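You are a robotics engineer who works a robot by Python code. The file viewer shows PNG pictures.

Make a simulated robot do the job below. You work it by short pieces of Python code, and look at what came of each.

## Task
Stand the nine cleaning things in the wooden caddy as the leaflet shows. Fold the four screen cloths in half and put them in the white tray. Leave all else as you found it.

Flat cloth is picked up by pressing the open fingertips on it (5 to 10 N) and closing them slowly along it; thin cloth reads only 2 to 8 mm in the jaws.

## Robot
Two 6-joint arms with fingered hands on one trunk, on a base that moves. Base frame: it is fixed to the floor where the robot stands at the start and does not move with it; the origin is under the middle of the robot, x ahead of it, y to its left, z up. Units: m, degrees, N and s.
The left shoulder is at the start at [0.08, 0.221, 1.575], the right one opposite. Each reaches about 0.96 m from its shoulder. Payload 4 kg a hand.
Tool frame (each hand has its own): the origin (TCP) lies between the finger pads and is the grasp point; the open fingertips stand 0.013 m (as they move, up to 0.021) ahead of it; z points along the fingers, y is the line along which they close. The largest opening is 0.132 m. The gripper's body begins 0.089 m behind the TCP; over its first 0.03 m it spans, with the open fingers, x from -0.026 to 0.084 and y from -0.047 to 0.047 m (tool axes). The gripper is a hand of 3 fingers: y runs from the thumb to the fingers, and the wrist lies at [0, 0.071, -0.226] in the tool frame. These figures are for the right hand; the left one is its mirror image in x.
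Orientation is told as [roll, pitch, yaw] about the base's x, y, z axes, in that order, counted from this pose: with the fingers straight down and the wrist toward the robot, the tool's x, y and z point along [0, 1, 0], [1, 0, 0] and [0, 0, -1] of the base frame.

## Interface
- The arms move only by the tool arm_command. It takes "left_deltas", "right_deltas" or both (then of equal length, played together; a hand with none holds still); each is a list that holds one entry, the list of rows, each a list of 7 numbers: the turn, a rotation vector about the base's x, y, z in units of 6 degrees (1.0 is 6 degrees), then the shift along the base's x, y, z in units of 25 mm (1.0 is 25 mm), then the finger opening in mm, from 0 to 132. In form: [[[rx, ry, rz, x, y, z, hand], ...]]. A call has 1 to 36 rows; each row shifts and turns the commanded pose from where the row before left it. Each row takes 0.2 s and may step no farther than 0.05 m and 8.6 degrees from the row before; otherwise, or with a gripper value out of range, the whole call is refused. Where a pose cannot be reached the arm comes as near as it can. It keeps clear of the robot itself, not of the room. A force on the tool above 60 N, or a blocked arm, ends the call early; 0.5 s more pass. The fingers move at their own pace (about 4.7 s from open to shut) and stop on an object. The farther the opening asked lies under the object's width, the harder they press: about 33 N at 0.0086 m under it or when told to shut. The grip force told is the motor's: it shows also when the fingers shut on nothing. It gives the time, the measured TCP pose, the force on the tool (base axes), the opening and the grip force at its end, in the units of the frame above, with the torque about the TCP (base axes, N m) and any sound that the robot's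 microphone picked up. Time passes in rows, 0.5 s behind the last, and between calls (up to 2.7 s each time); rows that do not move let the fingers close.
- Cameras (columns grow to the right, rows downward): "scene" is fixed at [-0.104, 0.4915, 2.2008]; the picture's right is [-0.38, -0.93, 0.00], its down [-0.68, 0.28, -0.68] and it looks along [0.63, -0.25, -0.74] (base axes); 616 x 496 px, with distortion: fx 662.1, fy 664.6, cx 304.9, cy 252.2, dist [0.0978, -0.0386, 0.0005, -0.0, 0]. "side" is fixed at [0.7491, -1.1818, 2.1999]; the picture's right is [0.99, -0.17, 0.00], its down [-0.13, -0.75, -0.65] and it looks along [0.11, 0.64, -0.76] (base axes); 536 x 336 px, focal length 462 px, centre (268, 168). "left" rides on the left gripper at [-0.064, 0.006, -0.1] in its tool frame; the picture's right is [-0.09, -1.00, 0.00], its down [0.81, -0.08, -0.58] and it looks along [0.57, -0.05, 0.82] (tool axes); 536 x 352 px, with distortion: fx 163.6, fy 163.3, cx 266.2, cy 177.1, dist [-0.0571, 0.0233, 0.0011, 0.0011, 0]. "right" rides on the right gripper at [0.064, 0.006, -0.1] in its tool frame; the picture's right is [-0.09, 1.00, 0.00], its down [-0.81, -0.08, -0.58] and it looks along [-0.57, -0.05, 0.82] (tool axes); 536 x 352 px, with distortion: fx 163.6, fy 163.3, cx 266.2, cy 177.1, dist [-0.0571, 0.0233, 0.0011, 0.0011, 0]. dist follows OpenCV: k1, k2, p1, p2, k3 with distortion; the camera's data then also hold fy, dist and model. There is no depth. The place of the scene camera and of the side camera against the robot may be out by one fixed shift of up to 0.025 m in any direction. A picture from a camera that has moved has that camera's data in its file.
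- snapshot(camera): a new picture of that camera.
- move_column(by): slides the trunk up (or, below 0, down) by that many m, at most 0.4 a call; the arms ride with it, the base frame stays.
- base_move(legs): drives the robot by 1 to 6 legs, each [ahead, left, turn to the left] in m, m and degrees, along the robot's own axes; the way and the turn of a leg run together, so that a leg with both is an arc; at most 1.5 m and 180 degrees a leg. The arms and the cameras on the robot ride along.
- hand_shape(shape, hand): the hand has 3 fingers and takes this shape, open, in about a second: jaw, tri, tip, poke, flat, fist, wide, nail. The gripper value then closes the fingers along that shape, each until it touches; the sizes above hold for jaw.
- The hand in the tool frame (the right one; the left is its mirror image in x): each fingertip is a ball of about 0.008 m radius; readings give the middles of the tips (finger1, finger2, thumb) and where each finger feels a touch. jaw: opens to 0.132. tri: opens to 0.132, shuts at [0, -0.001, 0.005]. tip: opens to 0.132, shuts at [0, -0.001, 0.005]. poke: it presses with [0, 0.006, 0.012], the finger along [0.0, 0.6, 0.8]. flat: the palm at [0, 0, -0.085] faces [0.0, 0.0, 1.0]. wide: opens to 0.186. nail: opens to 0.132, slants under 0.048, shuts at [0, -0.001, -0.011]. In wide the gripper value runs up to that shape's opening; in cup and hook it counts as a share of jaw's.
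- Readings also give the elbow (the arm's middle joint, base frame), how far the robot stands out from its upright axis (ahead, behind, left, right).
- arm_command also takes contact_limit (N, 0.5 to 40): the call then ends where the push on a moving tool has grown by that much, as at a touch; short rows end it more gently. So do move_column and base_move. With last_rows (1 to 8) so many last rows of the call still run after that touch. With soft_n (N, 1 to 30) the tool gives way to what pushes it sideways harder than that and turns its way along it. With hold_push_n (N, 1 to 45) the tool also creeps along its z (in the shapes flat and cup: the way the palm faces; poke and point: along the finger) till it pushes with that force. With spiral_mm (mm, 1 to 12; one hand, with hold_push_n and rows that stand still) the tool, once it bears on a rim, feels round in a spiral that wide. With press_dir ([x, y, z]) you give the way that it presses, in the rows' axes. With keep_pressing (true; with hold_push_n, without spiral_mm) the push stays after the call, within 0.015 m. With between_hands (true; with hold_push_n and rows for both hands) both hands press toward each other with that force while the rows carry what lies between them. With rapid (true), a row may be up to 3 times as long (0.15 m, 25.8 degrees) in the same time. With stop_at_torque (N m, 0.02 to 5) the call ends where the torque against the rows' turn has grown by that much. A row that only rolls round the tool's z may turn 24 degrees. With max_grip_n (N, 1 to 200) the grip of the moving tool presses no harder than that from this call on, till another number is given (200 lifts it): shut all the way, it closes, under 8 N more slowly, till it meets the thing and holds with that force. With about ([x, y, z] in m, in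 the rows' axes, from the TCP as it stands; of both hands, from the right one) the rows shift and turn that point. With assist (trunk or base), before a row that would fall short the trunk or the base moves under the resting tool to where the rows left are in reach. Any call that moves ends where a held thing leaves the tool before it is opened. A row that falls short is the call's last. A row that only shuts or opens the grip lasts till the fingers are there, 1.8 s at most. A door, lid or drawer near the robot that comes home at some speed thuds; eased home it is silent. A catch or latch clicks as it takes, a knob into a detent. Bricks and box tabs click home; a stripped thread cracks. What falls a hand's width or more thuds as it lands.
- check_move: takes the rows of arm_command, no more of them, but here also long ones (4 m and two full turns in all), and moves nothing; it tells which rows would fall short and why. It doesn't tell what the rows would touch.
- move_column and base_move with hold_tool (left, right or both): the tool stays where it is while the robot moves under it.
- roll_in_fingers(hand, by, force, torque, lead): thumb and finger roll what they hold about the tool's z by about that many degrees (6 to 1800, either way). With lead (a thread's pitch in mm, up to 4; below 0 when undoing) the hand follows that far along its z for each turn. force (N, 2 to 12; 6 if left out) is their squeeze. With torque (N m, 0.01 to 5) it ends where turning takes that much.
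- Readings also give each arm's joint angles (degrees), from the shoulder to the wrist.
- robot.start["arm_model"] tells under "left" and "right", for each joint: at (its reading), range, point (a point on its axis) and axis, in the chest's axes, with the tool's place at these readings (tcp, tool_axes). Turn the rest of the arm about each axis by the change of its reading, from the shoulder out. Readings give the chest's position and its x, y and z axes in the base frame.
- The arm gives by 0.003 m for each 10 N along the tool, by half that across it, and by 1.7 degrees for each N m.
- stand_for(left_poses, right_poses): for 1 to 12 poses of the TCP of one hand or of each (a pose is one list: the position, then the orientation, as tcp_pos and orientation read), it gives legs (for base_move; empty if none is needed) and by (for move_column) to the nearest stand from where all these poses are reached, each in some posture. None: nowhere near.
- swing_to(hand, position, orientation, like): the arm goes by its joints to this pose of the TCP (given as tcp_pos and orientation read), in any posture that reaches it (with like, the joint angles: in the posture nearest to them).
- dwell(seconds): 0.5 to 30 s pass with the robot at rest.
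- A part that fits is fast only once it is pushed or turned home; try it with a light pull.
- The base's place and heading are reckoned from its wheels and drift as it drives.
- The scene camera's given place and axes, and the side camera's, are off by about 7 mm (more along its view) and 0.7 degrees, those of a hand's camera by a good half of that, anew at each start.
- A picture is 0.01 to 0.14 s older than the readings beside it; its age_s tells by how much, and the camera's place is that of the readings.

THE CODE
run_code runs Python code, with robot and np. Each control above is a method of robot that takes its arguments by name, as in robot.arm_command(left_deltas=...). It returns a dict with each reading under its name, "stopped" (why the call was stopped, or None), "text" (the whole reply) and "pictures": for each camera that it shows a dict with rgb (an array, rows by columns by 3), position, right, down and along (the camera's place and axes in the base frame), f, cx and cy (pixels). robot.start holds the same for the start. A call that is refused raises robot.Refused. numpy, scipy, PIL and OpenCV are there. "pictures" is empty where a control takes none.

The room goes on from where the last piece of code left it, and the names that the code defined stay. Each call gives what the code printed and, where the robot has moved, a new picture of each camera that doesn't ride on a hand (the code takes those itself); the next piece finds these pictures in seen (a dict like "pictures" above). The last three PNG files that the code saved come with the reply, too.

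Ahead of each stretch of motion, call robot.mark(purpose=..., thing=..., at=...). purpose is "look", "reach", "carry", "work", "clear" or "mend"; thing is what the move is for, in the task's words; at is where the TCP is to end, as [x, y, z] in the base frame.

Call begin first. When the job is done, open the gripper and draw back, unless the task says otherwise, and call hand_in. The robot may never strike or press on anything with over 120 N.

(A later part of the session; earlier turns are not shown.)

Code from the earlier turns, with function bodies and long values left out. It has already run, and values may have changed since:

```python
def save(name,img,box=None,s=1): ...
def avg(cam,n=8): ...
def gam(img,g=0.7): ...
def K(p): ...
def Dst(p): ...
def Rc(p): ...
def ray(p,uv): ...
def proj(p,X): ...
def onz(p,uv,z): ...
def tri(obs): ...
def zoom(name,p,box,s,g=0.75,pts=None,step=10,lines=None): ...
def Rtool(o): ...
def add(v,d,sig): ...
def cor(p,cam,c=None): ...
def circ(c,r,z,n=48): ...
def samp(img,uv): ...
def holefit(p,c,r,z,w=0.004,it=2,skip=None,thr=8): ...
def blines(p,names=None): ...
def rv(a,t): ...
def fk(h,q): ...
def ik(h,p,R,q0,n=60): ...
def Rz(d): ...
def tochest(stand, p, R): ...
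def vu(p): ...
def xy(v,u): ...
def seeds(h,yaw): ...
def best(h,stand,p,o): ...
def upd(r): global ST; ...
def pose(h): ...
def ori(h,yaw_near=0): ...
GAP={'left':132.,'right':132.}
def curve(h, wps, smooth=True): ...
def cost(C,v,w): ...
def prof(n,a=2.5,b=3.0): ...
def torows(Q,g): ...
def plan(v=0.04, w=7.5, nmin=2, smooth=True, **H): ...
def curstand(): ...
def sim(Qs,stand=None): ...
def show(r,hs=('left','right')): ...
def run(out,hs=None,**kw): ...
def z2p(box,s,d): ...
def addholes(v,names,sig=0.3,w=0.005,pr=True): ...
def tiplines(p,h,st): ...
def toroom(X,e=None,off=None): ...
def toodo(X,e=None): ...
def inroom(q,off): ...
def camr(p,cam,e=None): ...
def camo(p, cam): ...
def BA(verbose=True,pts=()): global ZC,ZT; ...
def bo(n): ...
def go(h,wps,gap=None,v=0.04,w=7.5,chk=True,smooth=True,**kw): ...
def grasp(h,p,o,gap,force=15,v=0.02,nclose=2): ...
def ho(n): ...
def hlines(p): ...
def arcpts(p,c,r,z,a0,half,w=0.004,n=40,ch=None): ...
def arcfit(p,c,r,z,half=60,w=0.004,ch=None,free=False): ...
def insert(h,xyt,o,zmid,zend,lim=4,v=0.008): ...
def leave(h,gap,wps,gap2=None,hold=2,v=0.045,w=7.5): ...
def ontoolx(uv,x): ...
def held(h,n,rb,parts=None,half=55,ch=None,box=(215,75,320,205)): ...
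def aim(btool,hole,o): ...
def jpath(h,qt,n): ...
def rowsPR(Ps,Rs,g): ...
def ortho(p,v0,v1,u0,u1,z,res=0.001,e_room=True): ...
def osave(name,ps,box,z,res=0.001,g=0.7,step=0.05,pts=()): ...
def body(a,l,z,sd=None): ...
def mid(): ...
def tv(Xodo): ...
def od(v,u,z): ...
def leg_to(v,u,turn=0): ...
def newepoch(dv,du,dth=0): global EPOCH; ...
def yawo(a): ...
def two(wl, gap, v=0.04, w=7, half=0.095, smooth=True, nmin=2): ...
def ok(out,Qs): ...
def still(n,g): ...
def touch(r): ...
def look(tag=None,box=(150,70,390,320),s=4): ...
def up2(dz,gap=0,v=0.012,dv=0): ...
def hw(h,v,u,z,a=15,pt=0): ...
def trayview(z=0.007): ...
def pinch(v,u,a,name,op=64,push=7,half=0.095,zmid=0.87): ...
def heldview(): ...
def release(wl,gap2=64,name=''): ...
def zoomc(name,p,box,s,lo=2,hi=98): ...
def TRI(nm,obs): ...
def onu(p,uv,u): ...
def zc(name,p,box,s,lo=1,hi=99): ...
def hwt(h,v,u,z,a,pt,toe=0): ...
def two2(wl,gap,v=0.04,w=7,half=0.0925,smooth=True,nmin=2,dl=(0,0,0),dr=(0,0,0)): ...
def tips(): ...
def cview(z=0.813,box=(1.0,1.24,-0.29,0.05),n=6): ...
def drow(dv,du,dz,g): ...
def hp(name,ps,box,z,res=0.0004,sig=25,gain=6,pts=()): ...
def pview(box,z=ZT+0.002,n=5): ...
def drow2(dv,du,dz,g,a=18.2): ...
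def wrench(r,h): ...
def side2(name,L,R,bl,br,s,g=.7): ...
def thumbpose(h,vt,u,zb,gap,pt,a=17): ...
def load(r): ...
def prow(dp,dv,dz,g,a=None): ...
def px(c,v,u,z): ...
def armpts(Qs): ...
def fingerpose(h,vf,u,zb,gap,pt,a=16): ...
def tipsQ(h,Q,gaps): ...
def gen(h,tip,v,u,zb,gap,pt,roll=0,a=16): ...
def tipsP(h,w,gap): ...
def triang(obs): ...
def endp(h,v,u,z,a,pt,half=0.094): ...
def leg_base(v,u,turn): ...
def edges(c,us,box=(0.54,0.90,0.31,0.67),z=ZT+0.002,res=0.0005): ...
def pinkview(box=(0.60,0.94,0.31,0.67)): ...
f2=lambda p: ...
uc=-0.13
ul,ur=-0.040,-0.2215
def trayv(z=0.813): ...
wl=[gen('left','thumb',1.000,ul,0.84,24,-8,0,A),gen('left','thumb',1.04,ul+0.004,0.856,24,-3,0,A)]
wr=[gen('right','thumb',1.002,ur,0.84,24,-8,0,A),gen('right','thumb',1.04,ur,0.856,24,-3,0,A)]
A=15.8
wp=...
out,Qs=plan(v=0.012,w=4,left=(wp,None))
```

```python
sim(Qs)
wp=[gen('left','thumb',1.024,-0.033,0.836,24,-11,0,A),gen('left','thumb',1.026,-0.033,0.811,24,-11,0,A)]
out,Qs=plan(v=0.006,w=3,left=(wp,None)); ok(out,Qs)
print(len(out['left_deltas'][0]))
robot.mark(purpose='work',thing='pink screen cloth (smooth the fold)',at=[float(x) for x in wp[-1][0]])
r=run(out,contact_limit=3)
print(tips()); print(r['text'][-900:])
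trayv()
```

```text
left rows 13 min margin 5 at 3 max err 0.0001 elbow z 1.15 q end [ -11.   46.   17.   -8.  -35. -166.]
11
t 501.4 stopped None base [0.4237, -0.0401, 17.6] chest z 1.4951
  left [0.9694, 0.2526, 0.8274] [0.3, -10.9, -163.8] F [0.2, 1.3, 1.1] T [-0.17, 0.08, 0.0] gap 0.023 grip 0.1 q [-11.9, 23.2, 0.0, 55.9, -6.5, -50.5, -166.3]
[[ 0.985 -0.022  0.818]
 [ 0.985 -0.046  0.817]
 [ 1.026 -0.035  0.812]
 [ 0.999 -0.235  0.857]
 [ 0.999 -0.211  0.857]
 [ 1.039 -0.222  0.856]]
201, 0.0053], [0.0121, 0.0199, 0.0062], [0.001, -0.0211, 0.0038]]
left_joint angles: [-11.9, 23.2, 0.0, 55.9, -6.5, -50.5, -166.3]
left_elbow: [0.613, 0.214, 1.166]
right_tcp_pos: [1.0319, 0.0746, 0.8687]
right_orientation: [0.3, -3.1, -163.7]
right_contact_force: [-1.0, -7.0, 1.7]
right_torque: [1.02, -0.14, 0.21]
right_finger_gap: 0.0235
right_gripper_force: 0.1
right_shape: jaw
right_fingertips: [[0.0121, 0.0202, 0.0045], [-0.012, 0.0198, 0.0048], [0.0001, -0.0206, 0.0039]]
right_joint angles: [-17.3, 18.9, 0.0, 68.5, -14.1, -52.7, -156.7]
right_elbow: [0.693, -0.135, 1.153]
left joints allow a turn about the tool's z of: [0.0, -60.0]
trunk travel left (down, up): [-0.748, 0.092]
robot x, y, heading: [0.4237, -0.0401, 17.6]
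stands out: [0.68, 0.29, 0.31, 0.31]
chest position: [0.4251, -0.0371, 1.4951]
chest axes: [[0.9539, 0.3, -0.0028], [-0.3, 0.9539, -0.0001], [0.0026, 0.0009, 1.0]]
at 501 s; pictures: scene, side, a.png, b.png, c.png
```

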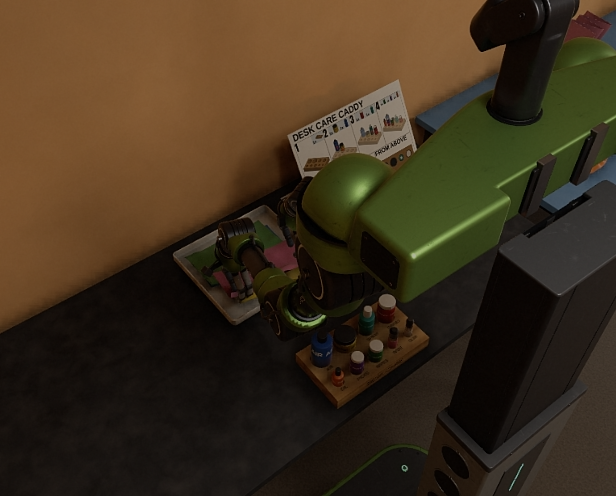

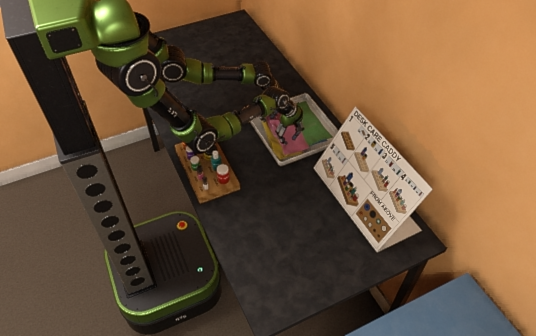

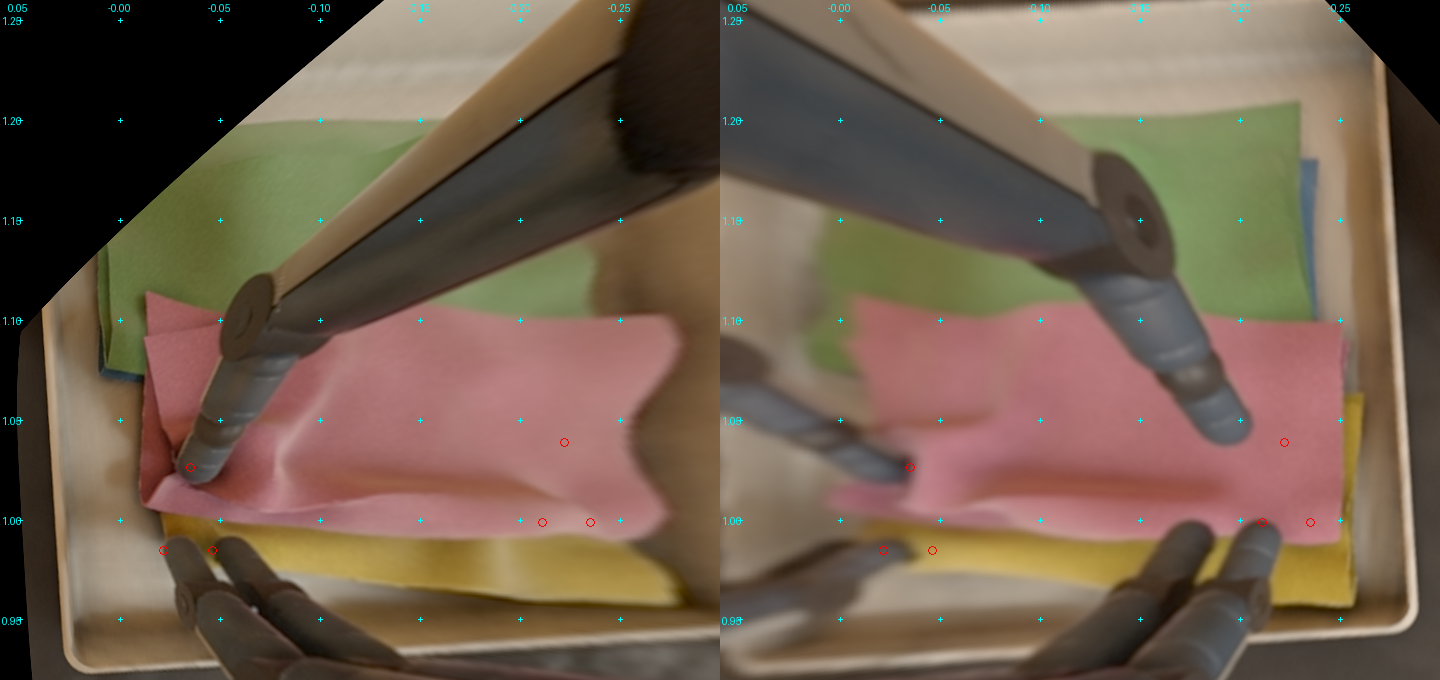

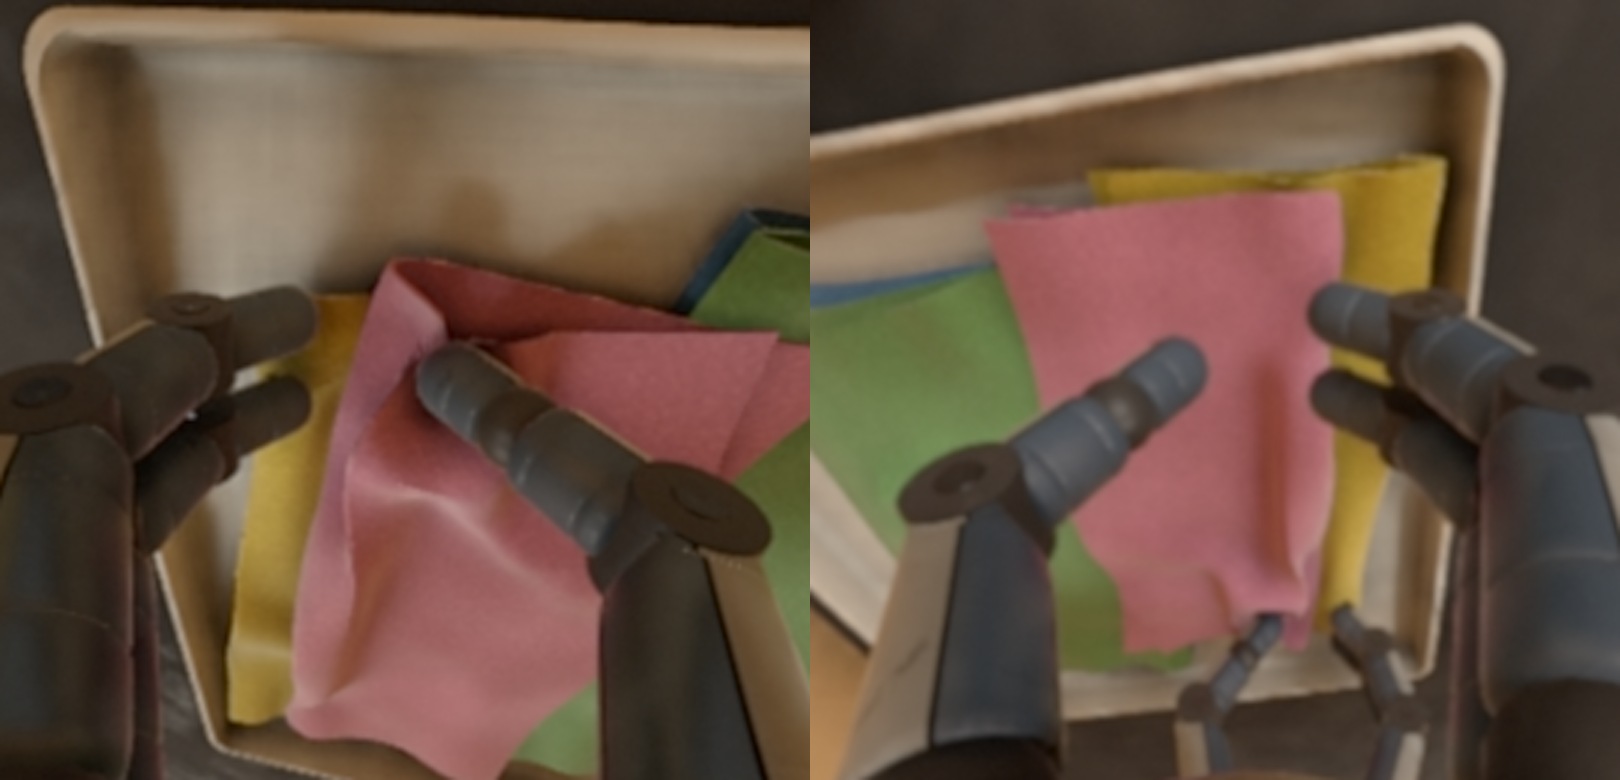

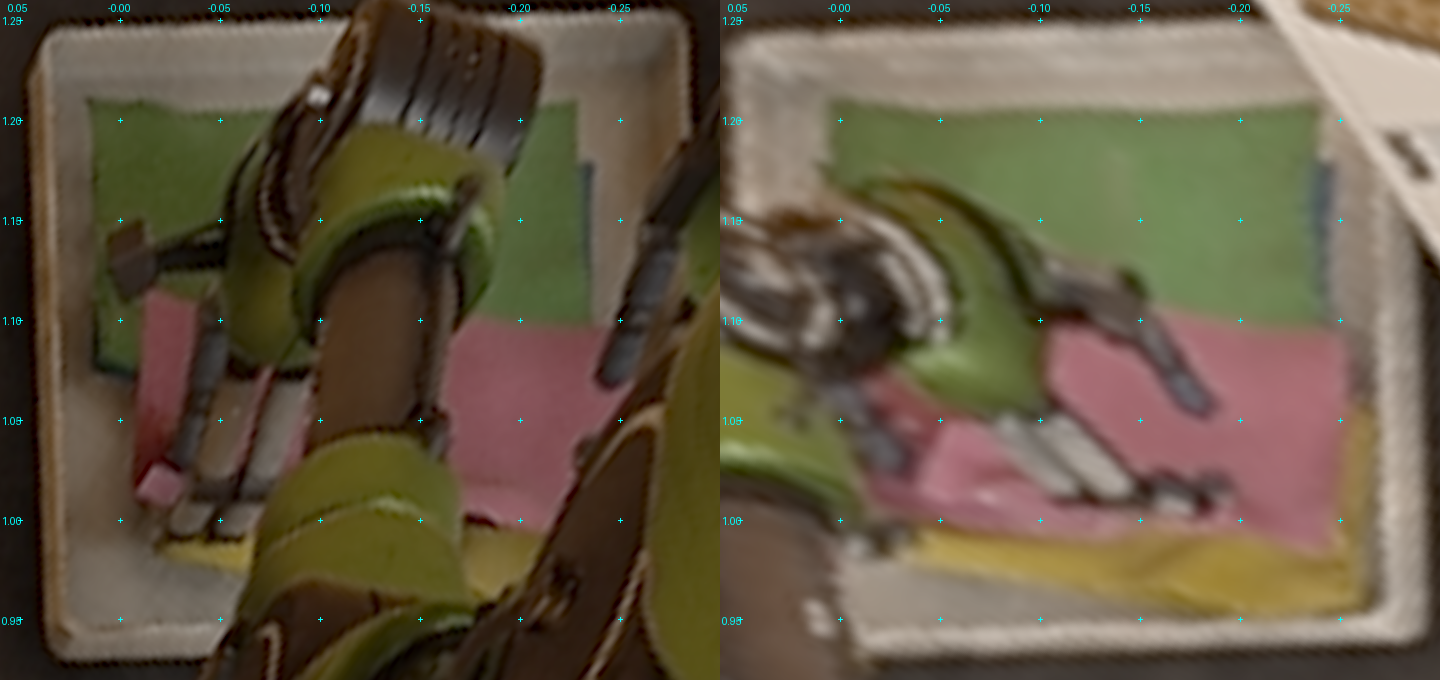

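```python
wp=[gen('left','thumb',1.031,-0.033,0.8138,24,-19,0,A),gen('left','thumb',1.040,-0.031,0.8143,24,-25,0,A),gen('left','thumb',1.060,-0.027,0.8150,24,-25,0,A)]
out,Qs=plan(v=0.005,w=3,left=(wp,None)); sim(Qs); ok(out,Qs)
robot.mark(purpose='work',thing='pink screen cloth (smooth the fold)',at=[float(x) for x in wp[-1][0]])
r=run(out,contact_limit=5)
print(tips())
trayv()
```

```text
left rows 12 min margin 2 at 12 max err 0.0209 elbow z 1.17 q end [ -10.   52.    7.   -3.  -43. -170.]
left rows 12 min margin 2 at 12 max err 0.0209 elbow z 1.17 q end [ -10.   52.    7.   -3.  -43. -170.]
left hand would fall short: row 7, 8, 9, 10 (row 7: the arm is stretched; short by 0.007 m and 0.0 degrees; the last pose is in reach with the trunk moved by -0.15 m; with assist the robot looks for a place from which the rows are in reach)
left fingertips at the last pose, as now bent (base frame): [[0.98, 0.275, 0.839], [0.987, 0.252, 0.839], [1.019, 0.274, 0.822]]
Traceback (most recent call last):
  File "code191", line 2, in <module>
    out,Qs=plan(v=0.005,w=3,left=(wp,None)); sim(Qs); ok(out,Qs)
                                                      ~~^^^^^^^^
  File "code50", line 17, in ok
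    if 'fall short' in ck: sim(Qs); print(ck); raise RuntimeError('short')
                                               ^^^^^^^^^^^^^^^^^^^^^^^^^^^
RuntimeError: short
at 501 s; pictures: scene, side
```

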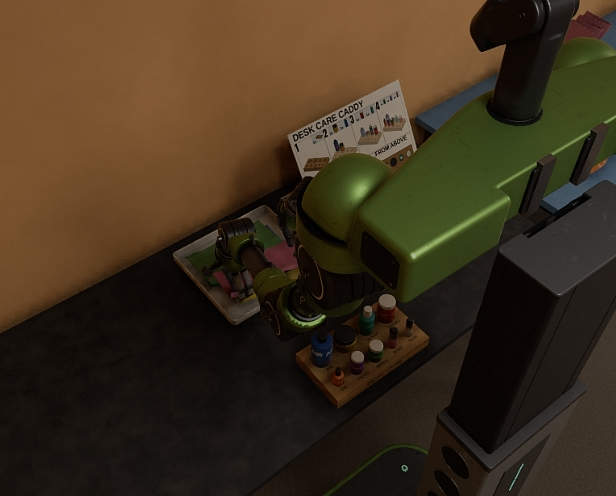

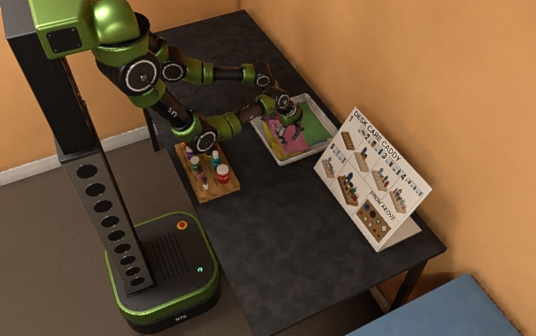

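```python
for pt in (-20,-19,-18,-17,-16):
    wp=[gen('left','thumb',1.031,-0.033,0.8138,24,-16,0,A),gen('left','thumb',1.040,-0.031,0.8143,24,pt,0,A),gen('left','thumb',1.058,-0.027,0.8150,24,pt+1,0,A)]
    out,Qs=plan(v=0.005,w=3,left=(wp,None)); sim(Qs)
    ck=robot.check_move(**out)['text']; print(pt,'fall short' in ck)
```

```text
left rows 10 min margin 3 at 7 max err 0.0001 elbow z 1.17 q end [ -10.   44.   21.   -5.  -44. -168.]
-20 False
left rows 10 min margin 4 at 7 max err 0.0001 elbow z 1.17 q end [ -10.   41.   26.   -5.  -45. -168.]
-19 False
left rows 10 min margin 4 at 8 max err 0.0001 elbow z 1.17 q end [ -10.   39.   30.   -5.  -46. -168.]
-18 False
left rows 10 min margin 4 at 8 max err 0.0001 elbow z 1.17 q end [ -10.   37.   33.   -5.  -47. -168.]
-17 False
left rows 10 min margin 4 at 9 max err 0.0001 elbow z 1.17 q end [ -11.   36.   35.   -5.  -47. -168.]
-16 False
at 501 s; pictures: scene, side
```

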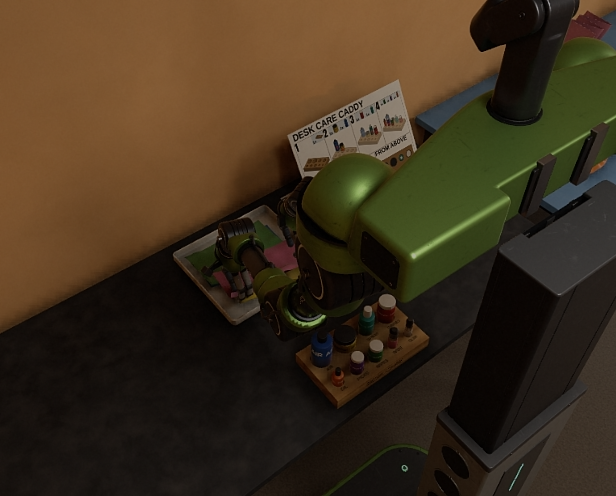

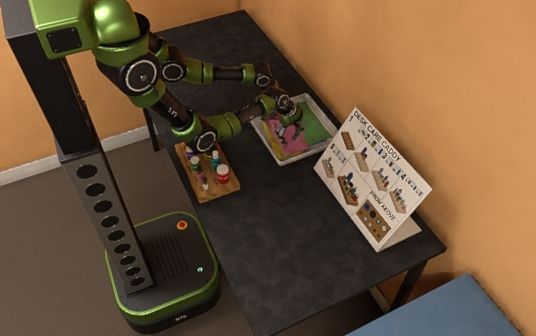

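```python
wp=[gen('left','thumb',1.031,-0.033,0.8138,24,-17,0,A),gen('left','thumb',1.039,-0.031,0.8143,24,-20,0,A),gen('left','thumb',1.055,-0.027,0.8150,24,-19.5,0,A)]
out,Qs=plan(v=0.005,w=3,left=(wp,None)); ok(out,Qs)
robot.mark(purpose='work',thing='pink screen cloth (smooth the fold)',at=[float(x) for x in wp[-1][0]])
r=run(out,contact_limit=5)
print(tips())
trayv()
```

```text
t 504.1 stopped None base [0.4237, -0.0401, 17.6] chest z 1.4951
  left [0.9982, 0.2679, 0.8319] [-0.2, -19.9, -163.6] F [-0.2, -0.1, -0.3] T [0.02, -0.02, -0.04] gap 0.0238 grip 0.1 q [-10.2, 42.7, 0.0, 23.0, -4.6, -45.8, -168.4]
[[ 1.017 -0.015  0.826]
 [ 1.017 -0.039  0.825]
 [ 1.056 -0.028  0.813]
 [ 0.999 -0.235  0.857]
 [ 0.999 -0.211  0.857]
 [ 1.039 -0.222  0.856]]
at 504 s; pictures: scene, side, a.png, b.png, c.png
```

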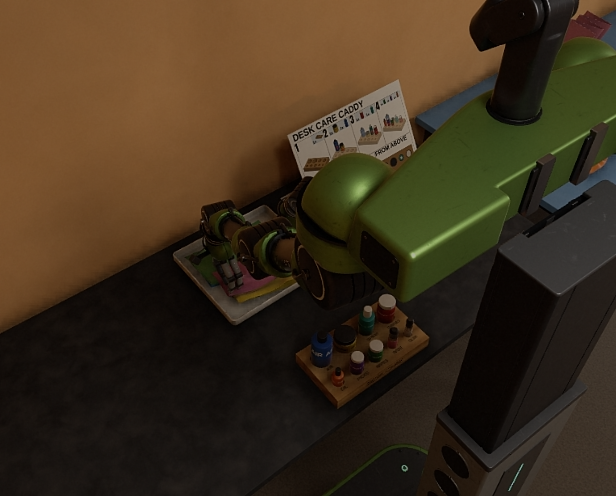

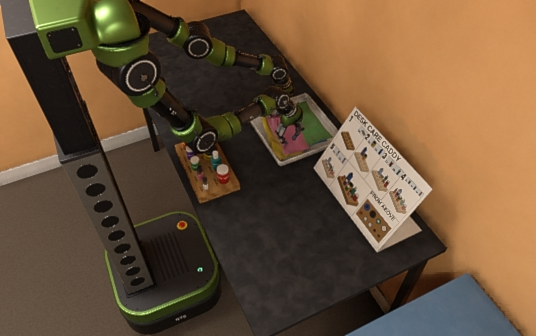

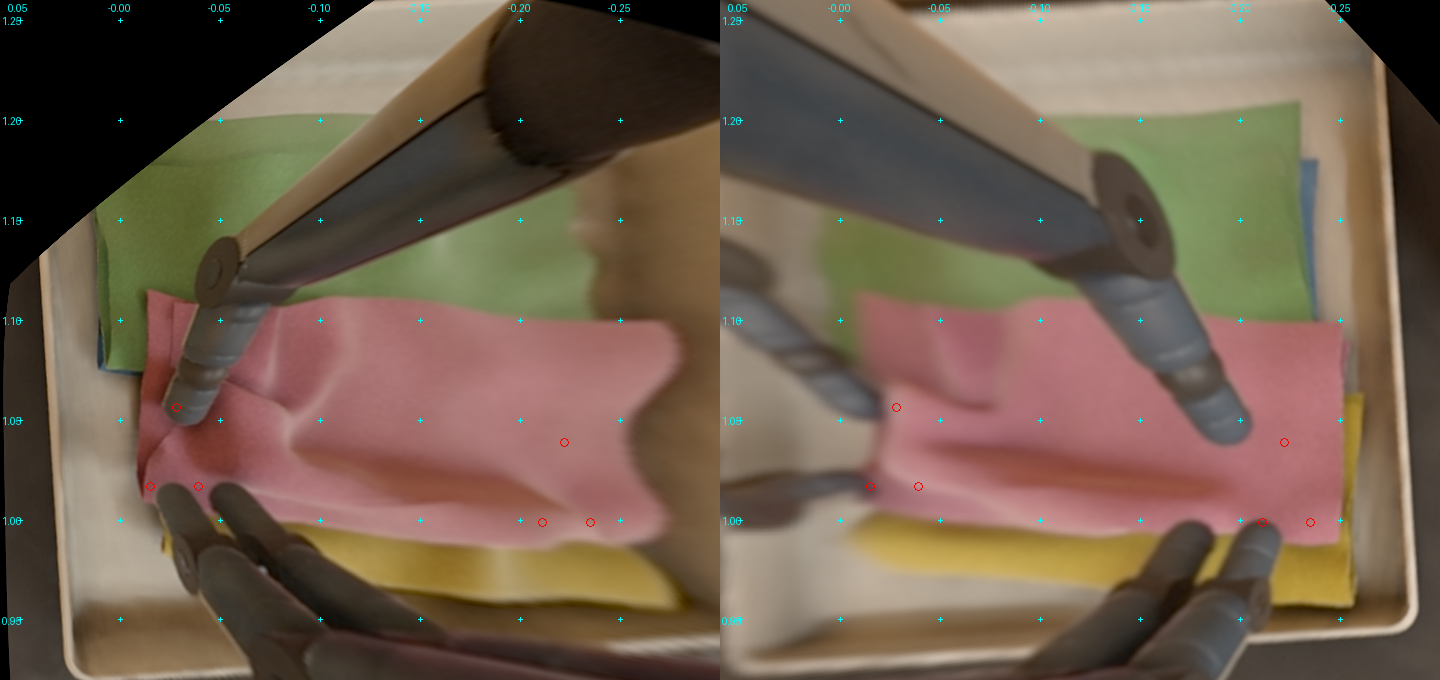

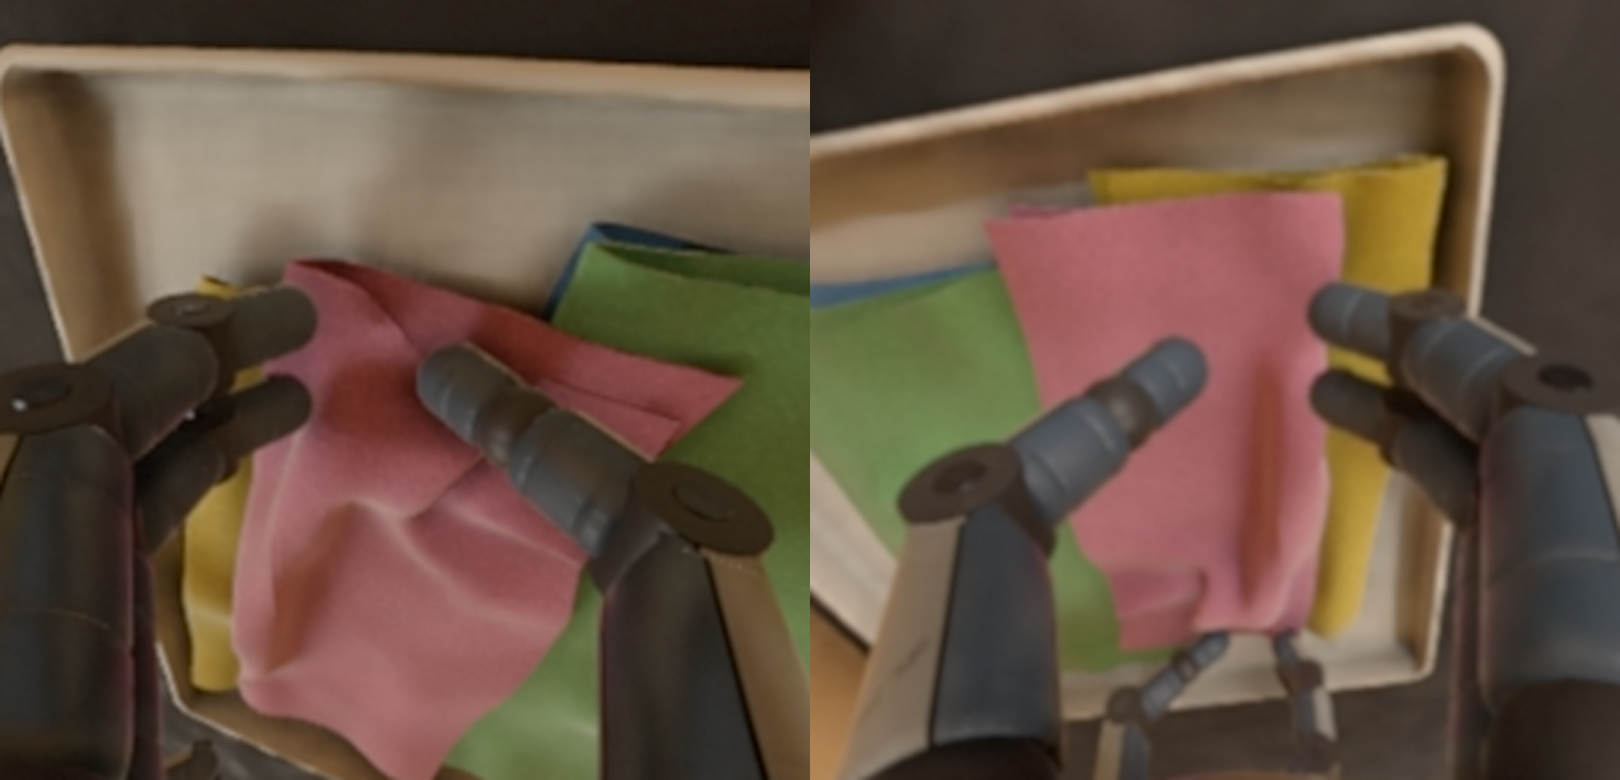

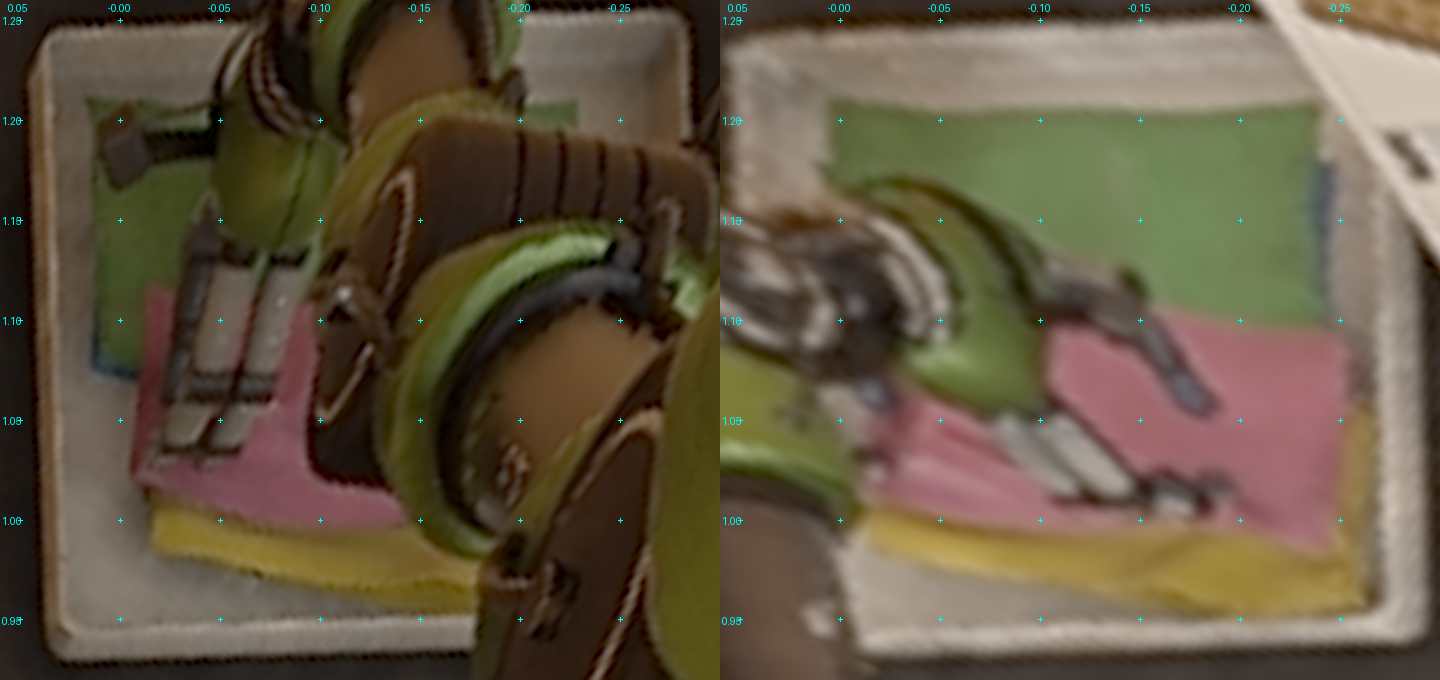

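```python
wp=[gen('left','thumb',1.070,-0.021,0.8185,24,-16,0,A),gen('left','thumb',1.086,-0.012,0.8205,24,-12.5,0,A),gen('left','thumb',1.094,-0.008,0.830,24,-10,0,A),gen('left','thumb',1.090,-0.012,0.862,24,-4,0,A)]
out,Qs=plan(v=0.007,w=3,left=(wp,None)); sim(Qs); ok(out,Qs)
robot.mark(purpose='work',thing='pink screen cloth (smooth the fold)',at=[float(x) for x in wp[-1][0]])
r=run(out,contact_limit=5)
print(tips())
trayv()
```

```text
left rows 14 min margin 2 at 9 max err 0.0006 elbow z 1.18 q end [  -9.   28.   55.   -6.  -48. -169.]
t 507.9 stopped None base [0.4237, -0.0401, 17.6] chest z 1.4951
  left [1.024, 0.29, 0.8763] [0.1, -3.7, -163.8] F [0.0, -0.7, -0.2] T [0.11, 0.03, 0.04] gap 0.0238 grip 0.1 q [-9.2, 27.1, 0.0, 57.4, -6.2, -48.4, -169.3]
[[ 1.048 -0.001  0.864]
 [ 1.048 -0.025  0.863]
 [ 1.089 -0.013  0.863]
 [ 0.999 -0.235  0.857]
 [ 0.999 -0.211  0.857]
 [ 1.039 -0.222  0.856]]
at 508 s; pictures: scene, side, a.png, b.png, c.png
```

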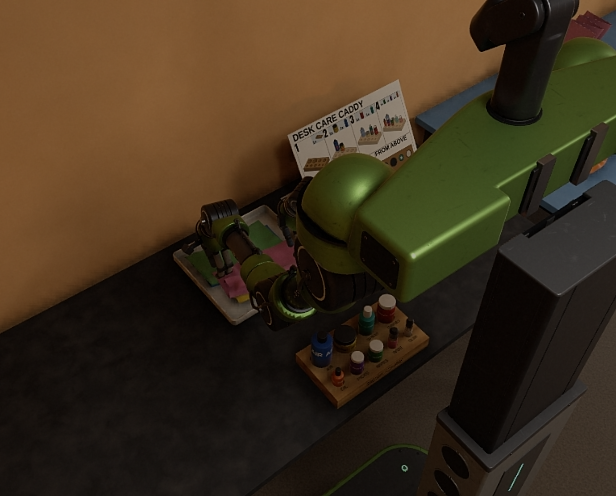

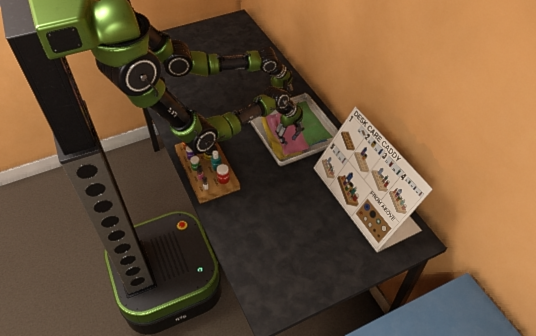

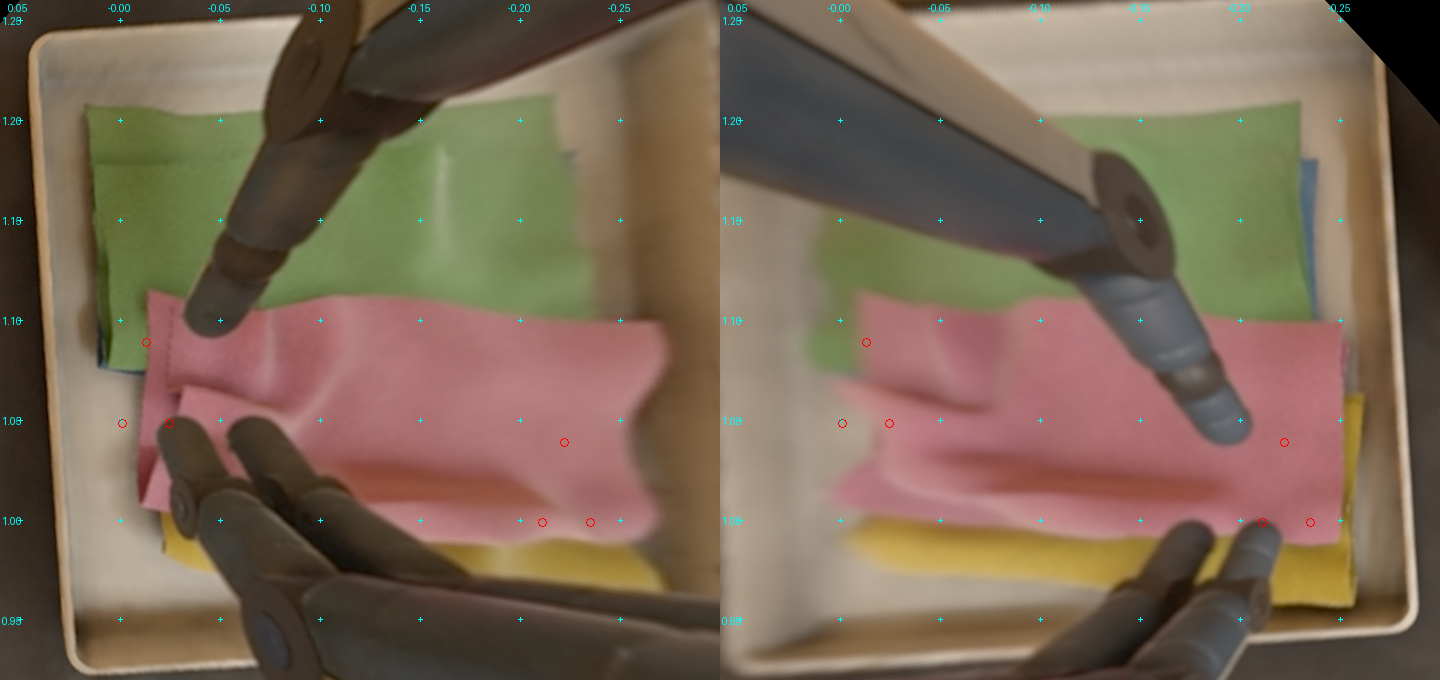

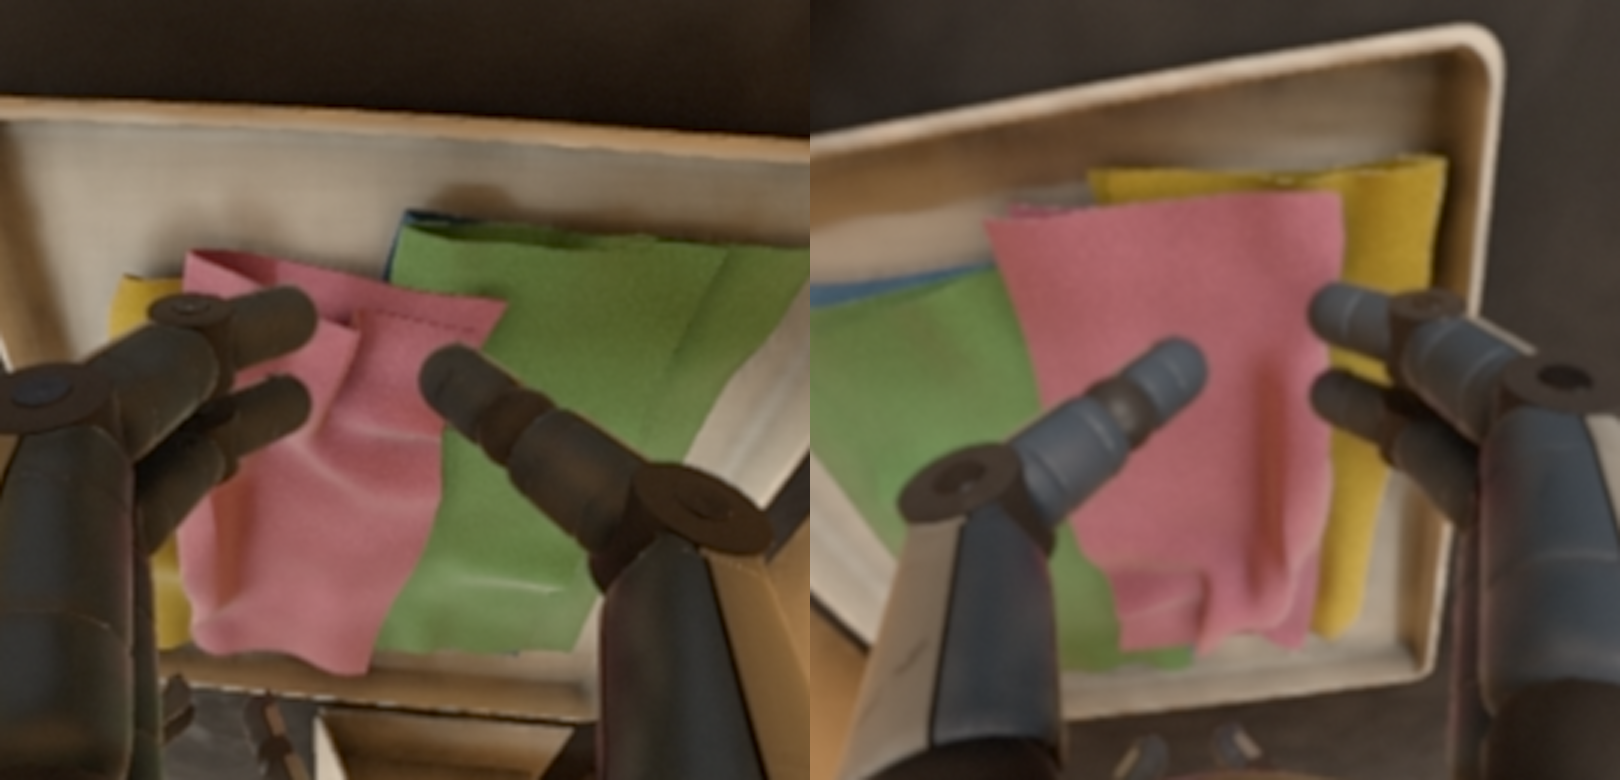

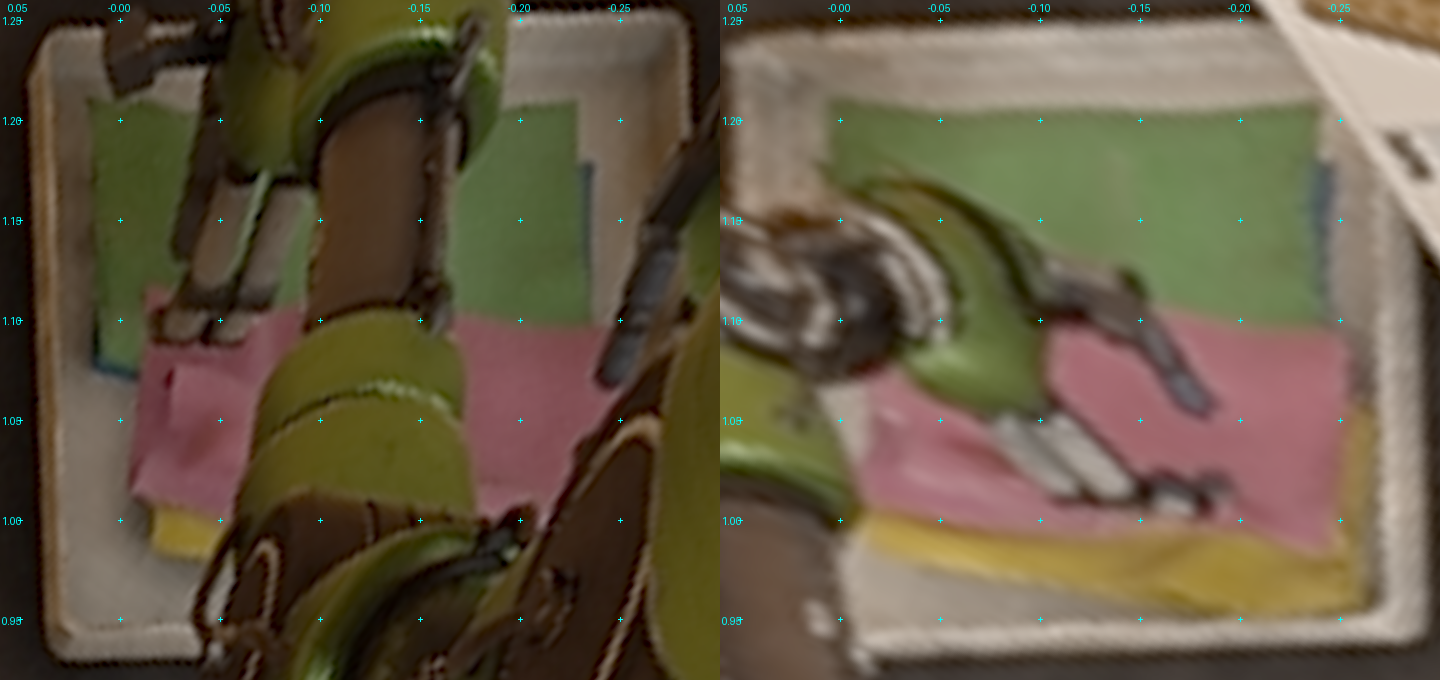

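```python
for (vv,uu,zz,pt,half) in [(0.87,-0.12,1.0,0.3,0.094),(0.86,-0.12,1.02,5,0.11),(0.86,-0.13,1.02,10,0.11),(0.87,-0.13,1.0,10,0.10)]:
    H={h:([endp(h,1.0,-0.122,0.94,17,0,0.10),endp(h,vv,uu,zz,17,pt,half)],80) for h in('left','right')}
    out,Qs=plan(v=0.035,w=6,**H); print(vv,uu,zz,pt,half); sim(Qs)
    ck=robot.check_move(**out)['text']; print('short' if 'fall short' in ck else 'fine', ck[:300] if 'fall short' in ck else '')
```

```text
0.87 -0.12 1.0 0.3 0.094
left rows 10 min margin 3 at 0 max err 0.0001 elbow z 1.12 q end [ -17.   -5.  119.  -11.  -76. -165.]
right rows 10 min margin 12 at 4 max err 0.0001 elbow z 1.12 q end [ -27.   -2.  116.  -17.  -78. -155.]
fine 
0.86 -0.12 1.02 5 0.11
left rows 10 min margin 3 at 0 max err 0.0001 elbow z 1.12 q end [ -15.   -9.  126.  -11.  -73. -166.]
right rows 10 min margin 12 at 4 max err 0.0001 elbow z 1.12 q end [ -26.   -6.  122.  -19.  -76. -156.]
fine 
0.86 -0.13 1.02 10 0.11
left rows 10 min margin 3 at 0 max err 0.0001 elbow z 1.12 q end [ -18.  -12.  127.  -15.  -67. -162.]
right rows 10 min margin 12 at 4 max err 0.0000 elbow z 1.12 q end [ -26.  -10.  124.  -21.  -70. -155.]
fine 
0.87 -0.13 1.0 10 0.1
left rows 10 min margin 3 at 0 max err 0.0001 elbow z 1.12 q end [ -19.  -11.  122.  -16.  -64. -160.]
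right rows 10 min margin 12 at 4 max err 0.0000 elbow z 1.12 q end [ -27.   -8.  120.  -22.  -67. -152.]
fine
at 508 s; pictures: scene, side
```

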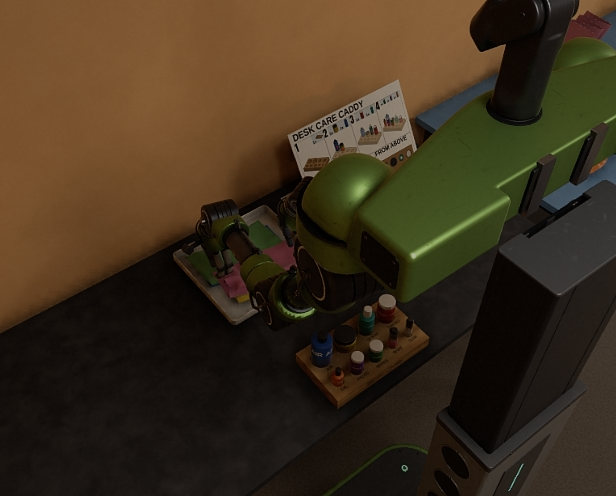

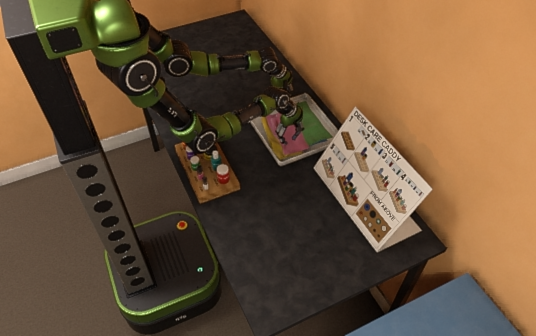

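```python
H={h:([endp(h,1.0,-0.122,0.94,17,2,0.10),endp(h,0.87,-0.13,1.0,17,10,0.10)],80) for h in('left','right')}
out,Qs=plan(v=0.03,w=6,**H); ok(out,Qs)
robot.mark(purpose='clear',thing='screen cloths in the white tray',at=[float(x) for x in H['left'][0][-1][0]])
r=run(out)
print(tips())
L,R,S,D=trayv()
```

```text
t 510.6 stopped None base [0.4237, -0.0401, 17.6] chest z 1.4951
  left [0.8334, 0.2196, 1.0006] [-0.2, 10.1, -162.4] F [0.6, -0.8, -0.1] T [0.09, 0.13, 0.1] gap 0.0804 grip 0.0 q [-19.5, -11.1, 0.0, 122.8, -16.8, -64.2, -159.7]
  right [0.8944, 0.0286, 0.9999] [0.0, 10.0, -162.5] F [-0.2, -6.3, 1.0] T [0.88, 0.04, 0.41] gap 0.0804 grip 0.2 q [-26.9, -8.3, 0.0, 120.1, -22.1, -66.6, -152.8]
[[ 0.819 -0.019  0.98 ]
 [ 0.82  -0.043  0.979]
 [ 0.914 -0.027  0.997]
 [ 0.829 -0.244  0.979]
 [ 0.827 -0.22   0.979]
 [ 0.923 -0.228  0.995]]
at 511 s; pictures: scene, side, a.png, b.png, c.png
```

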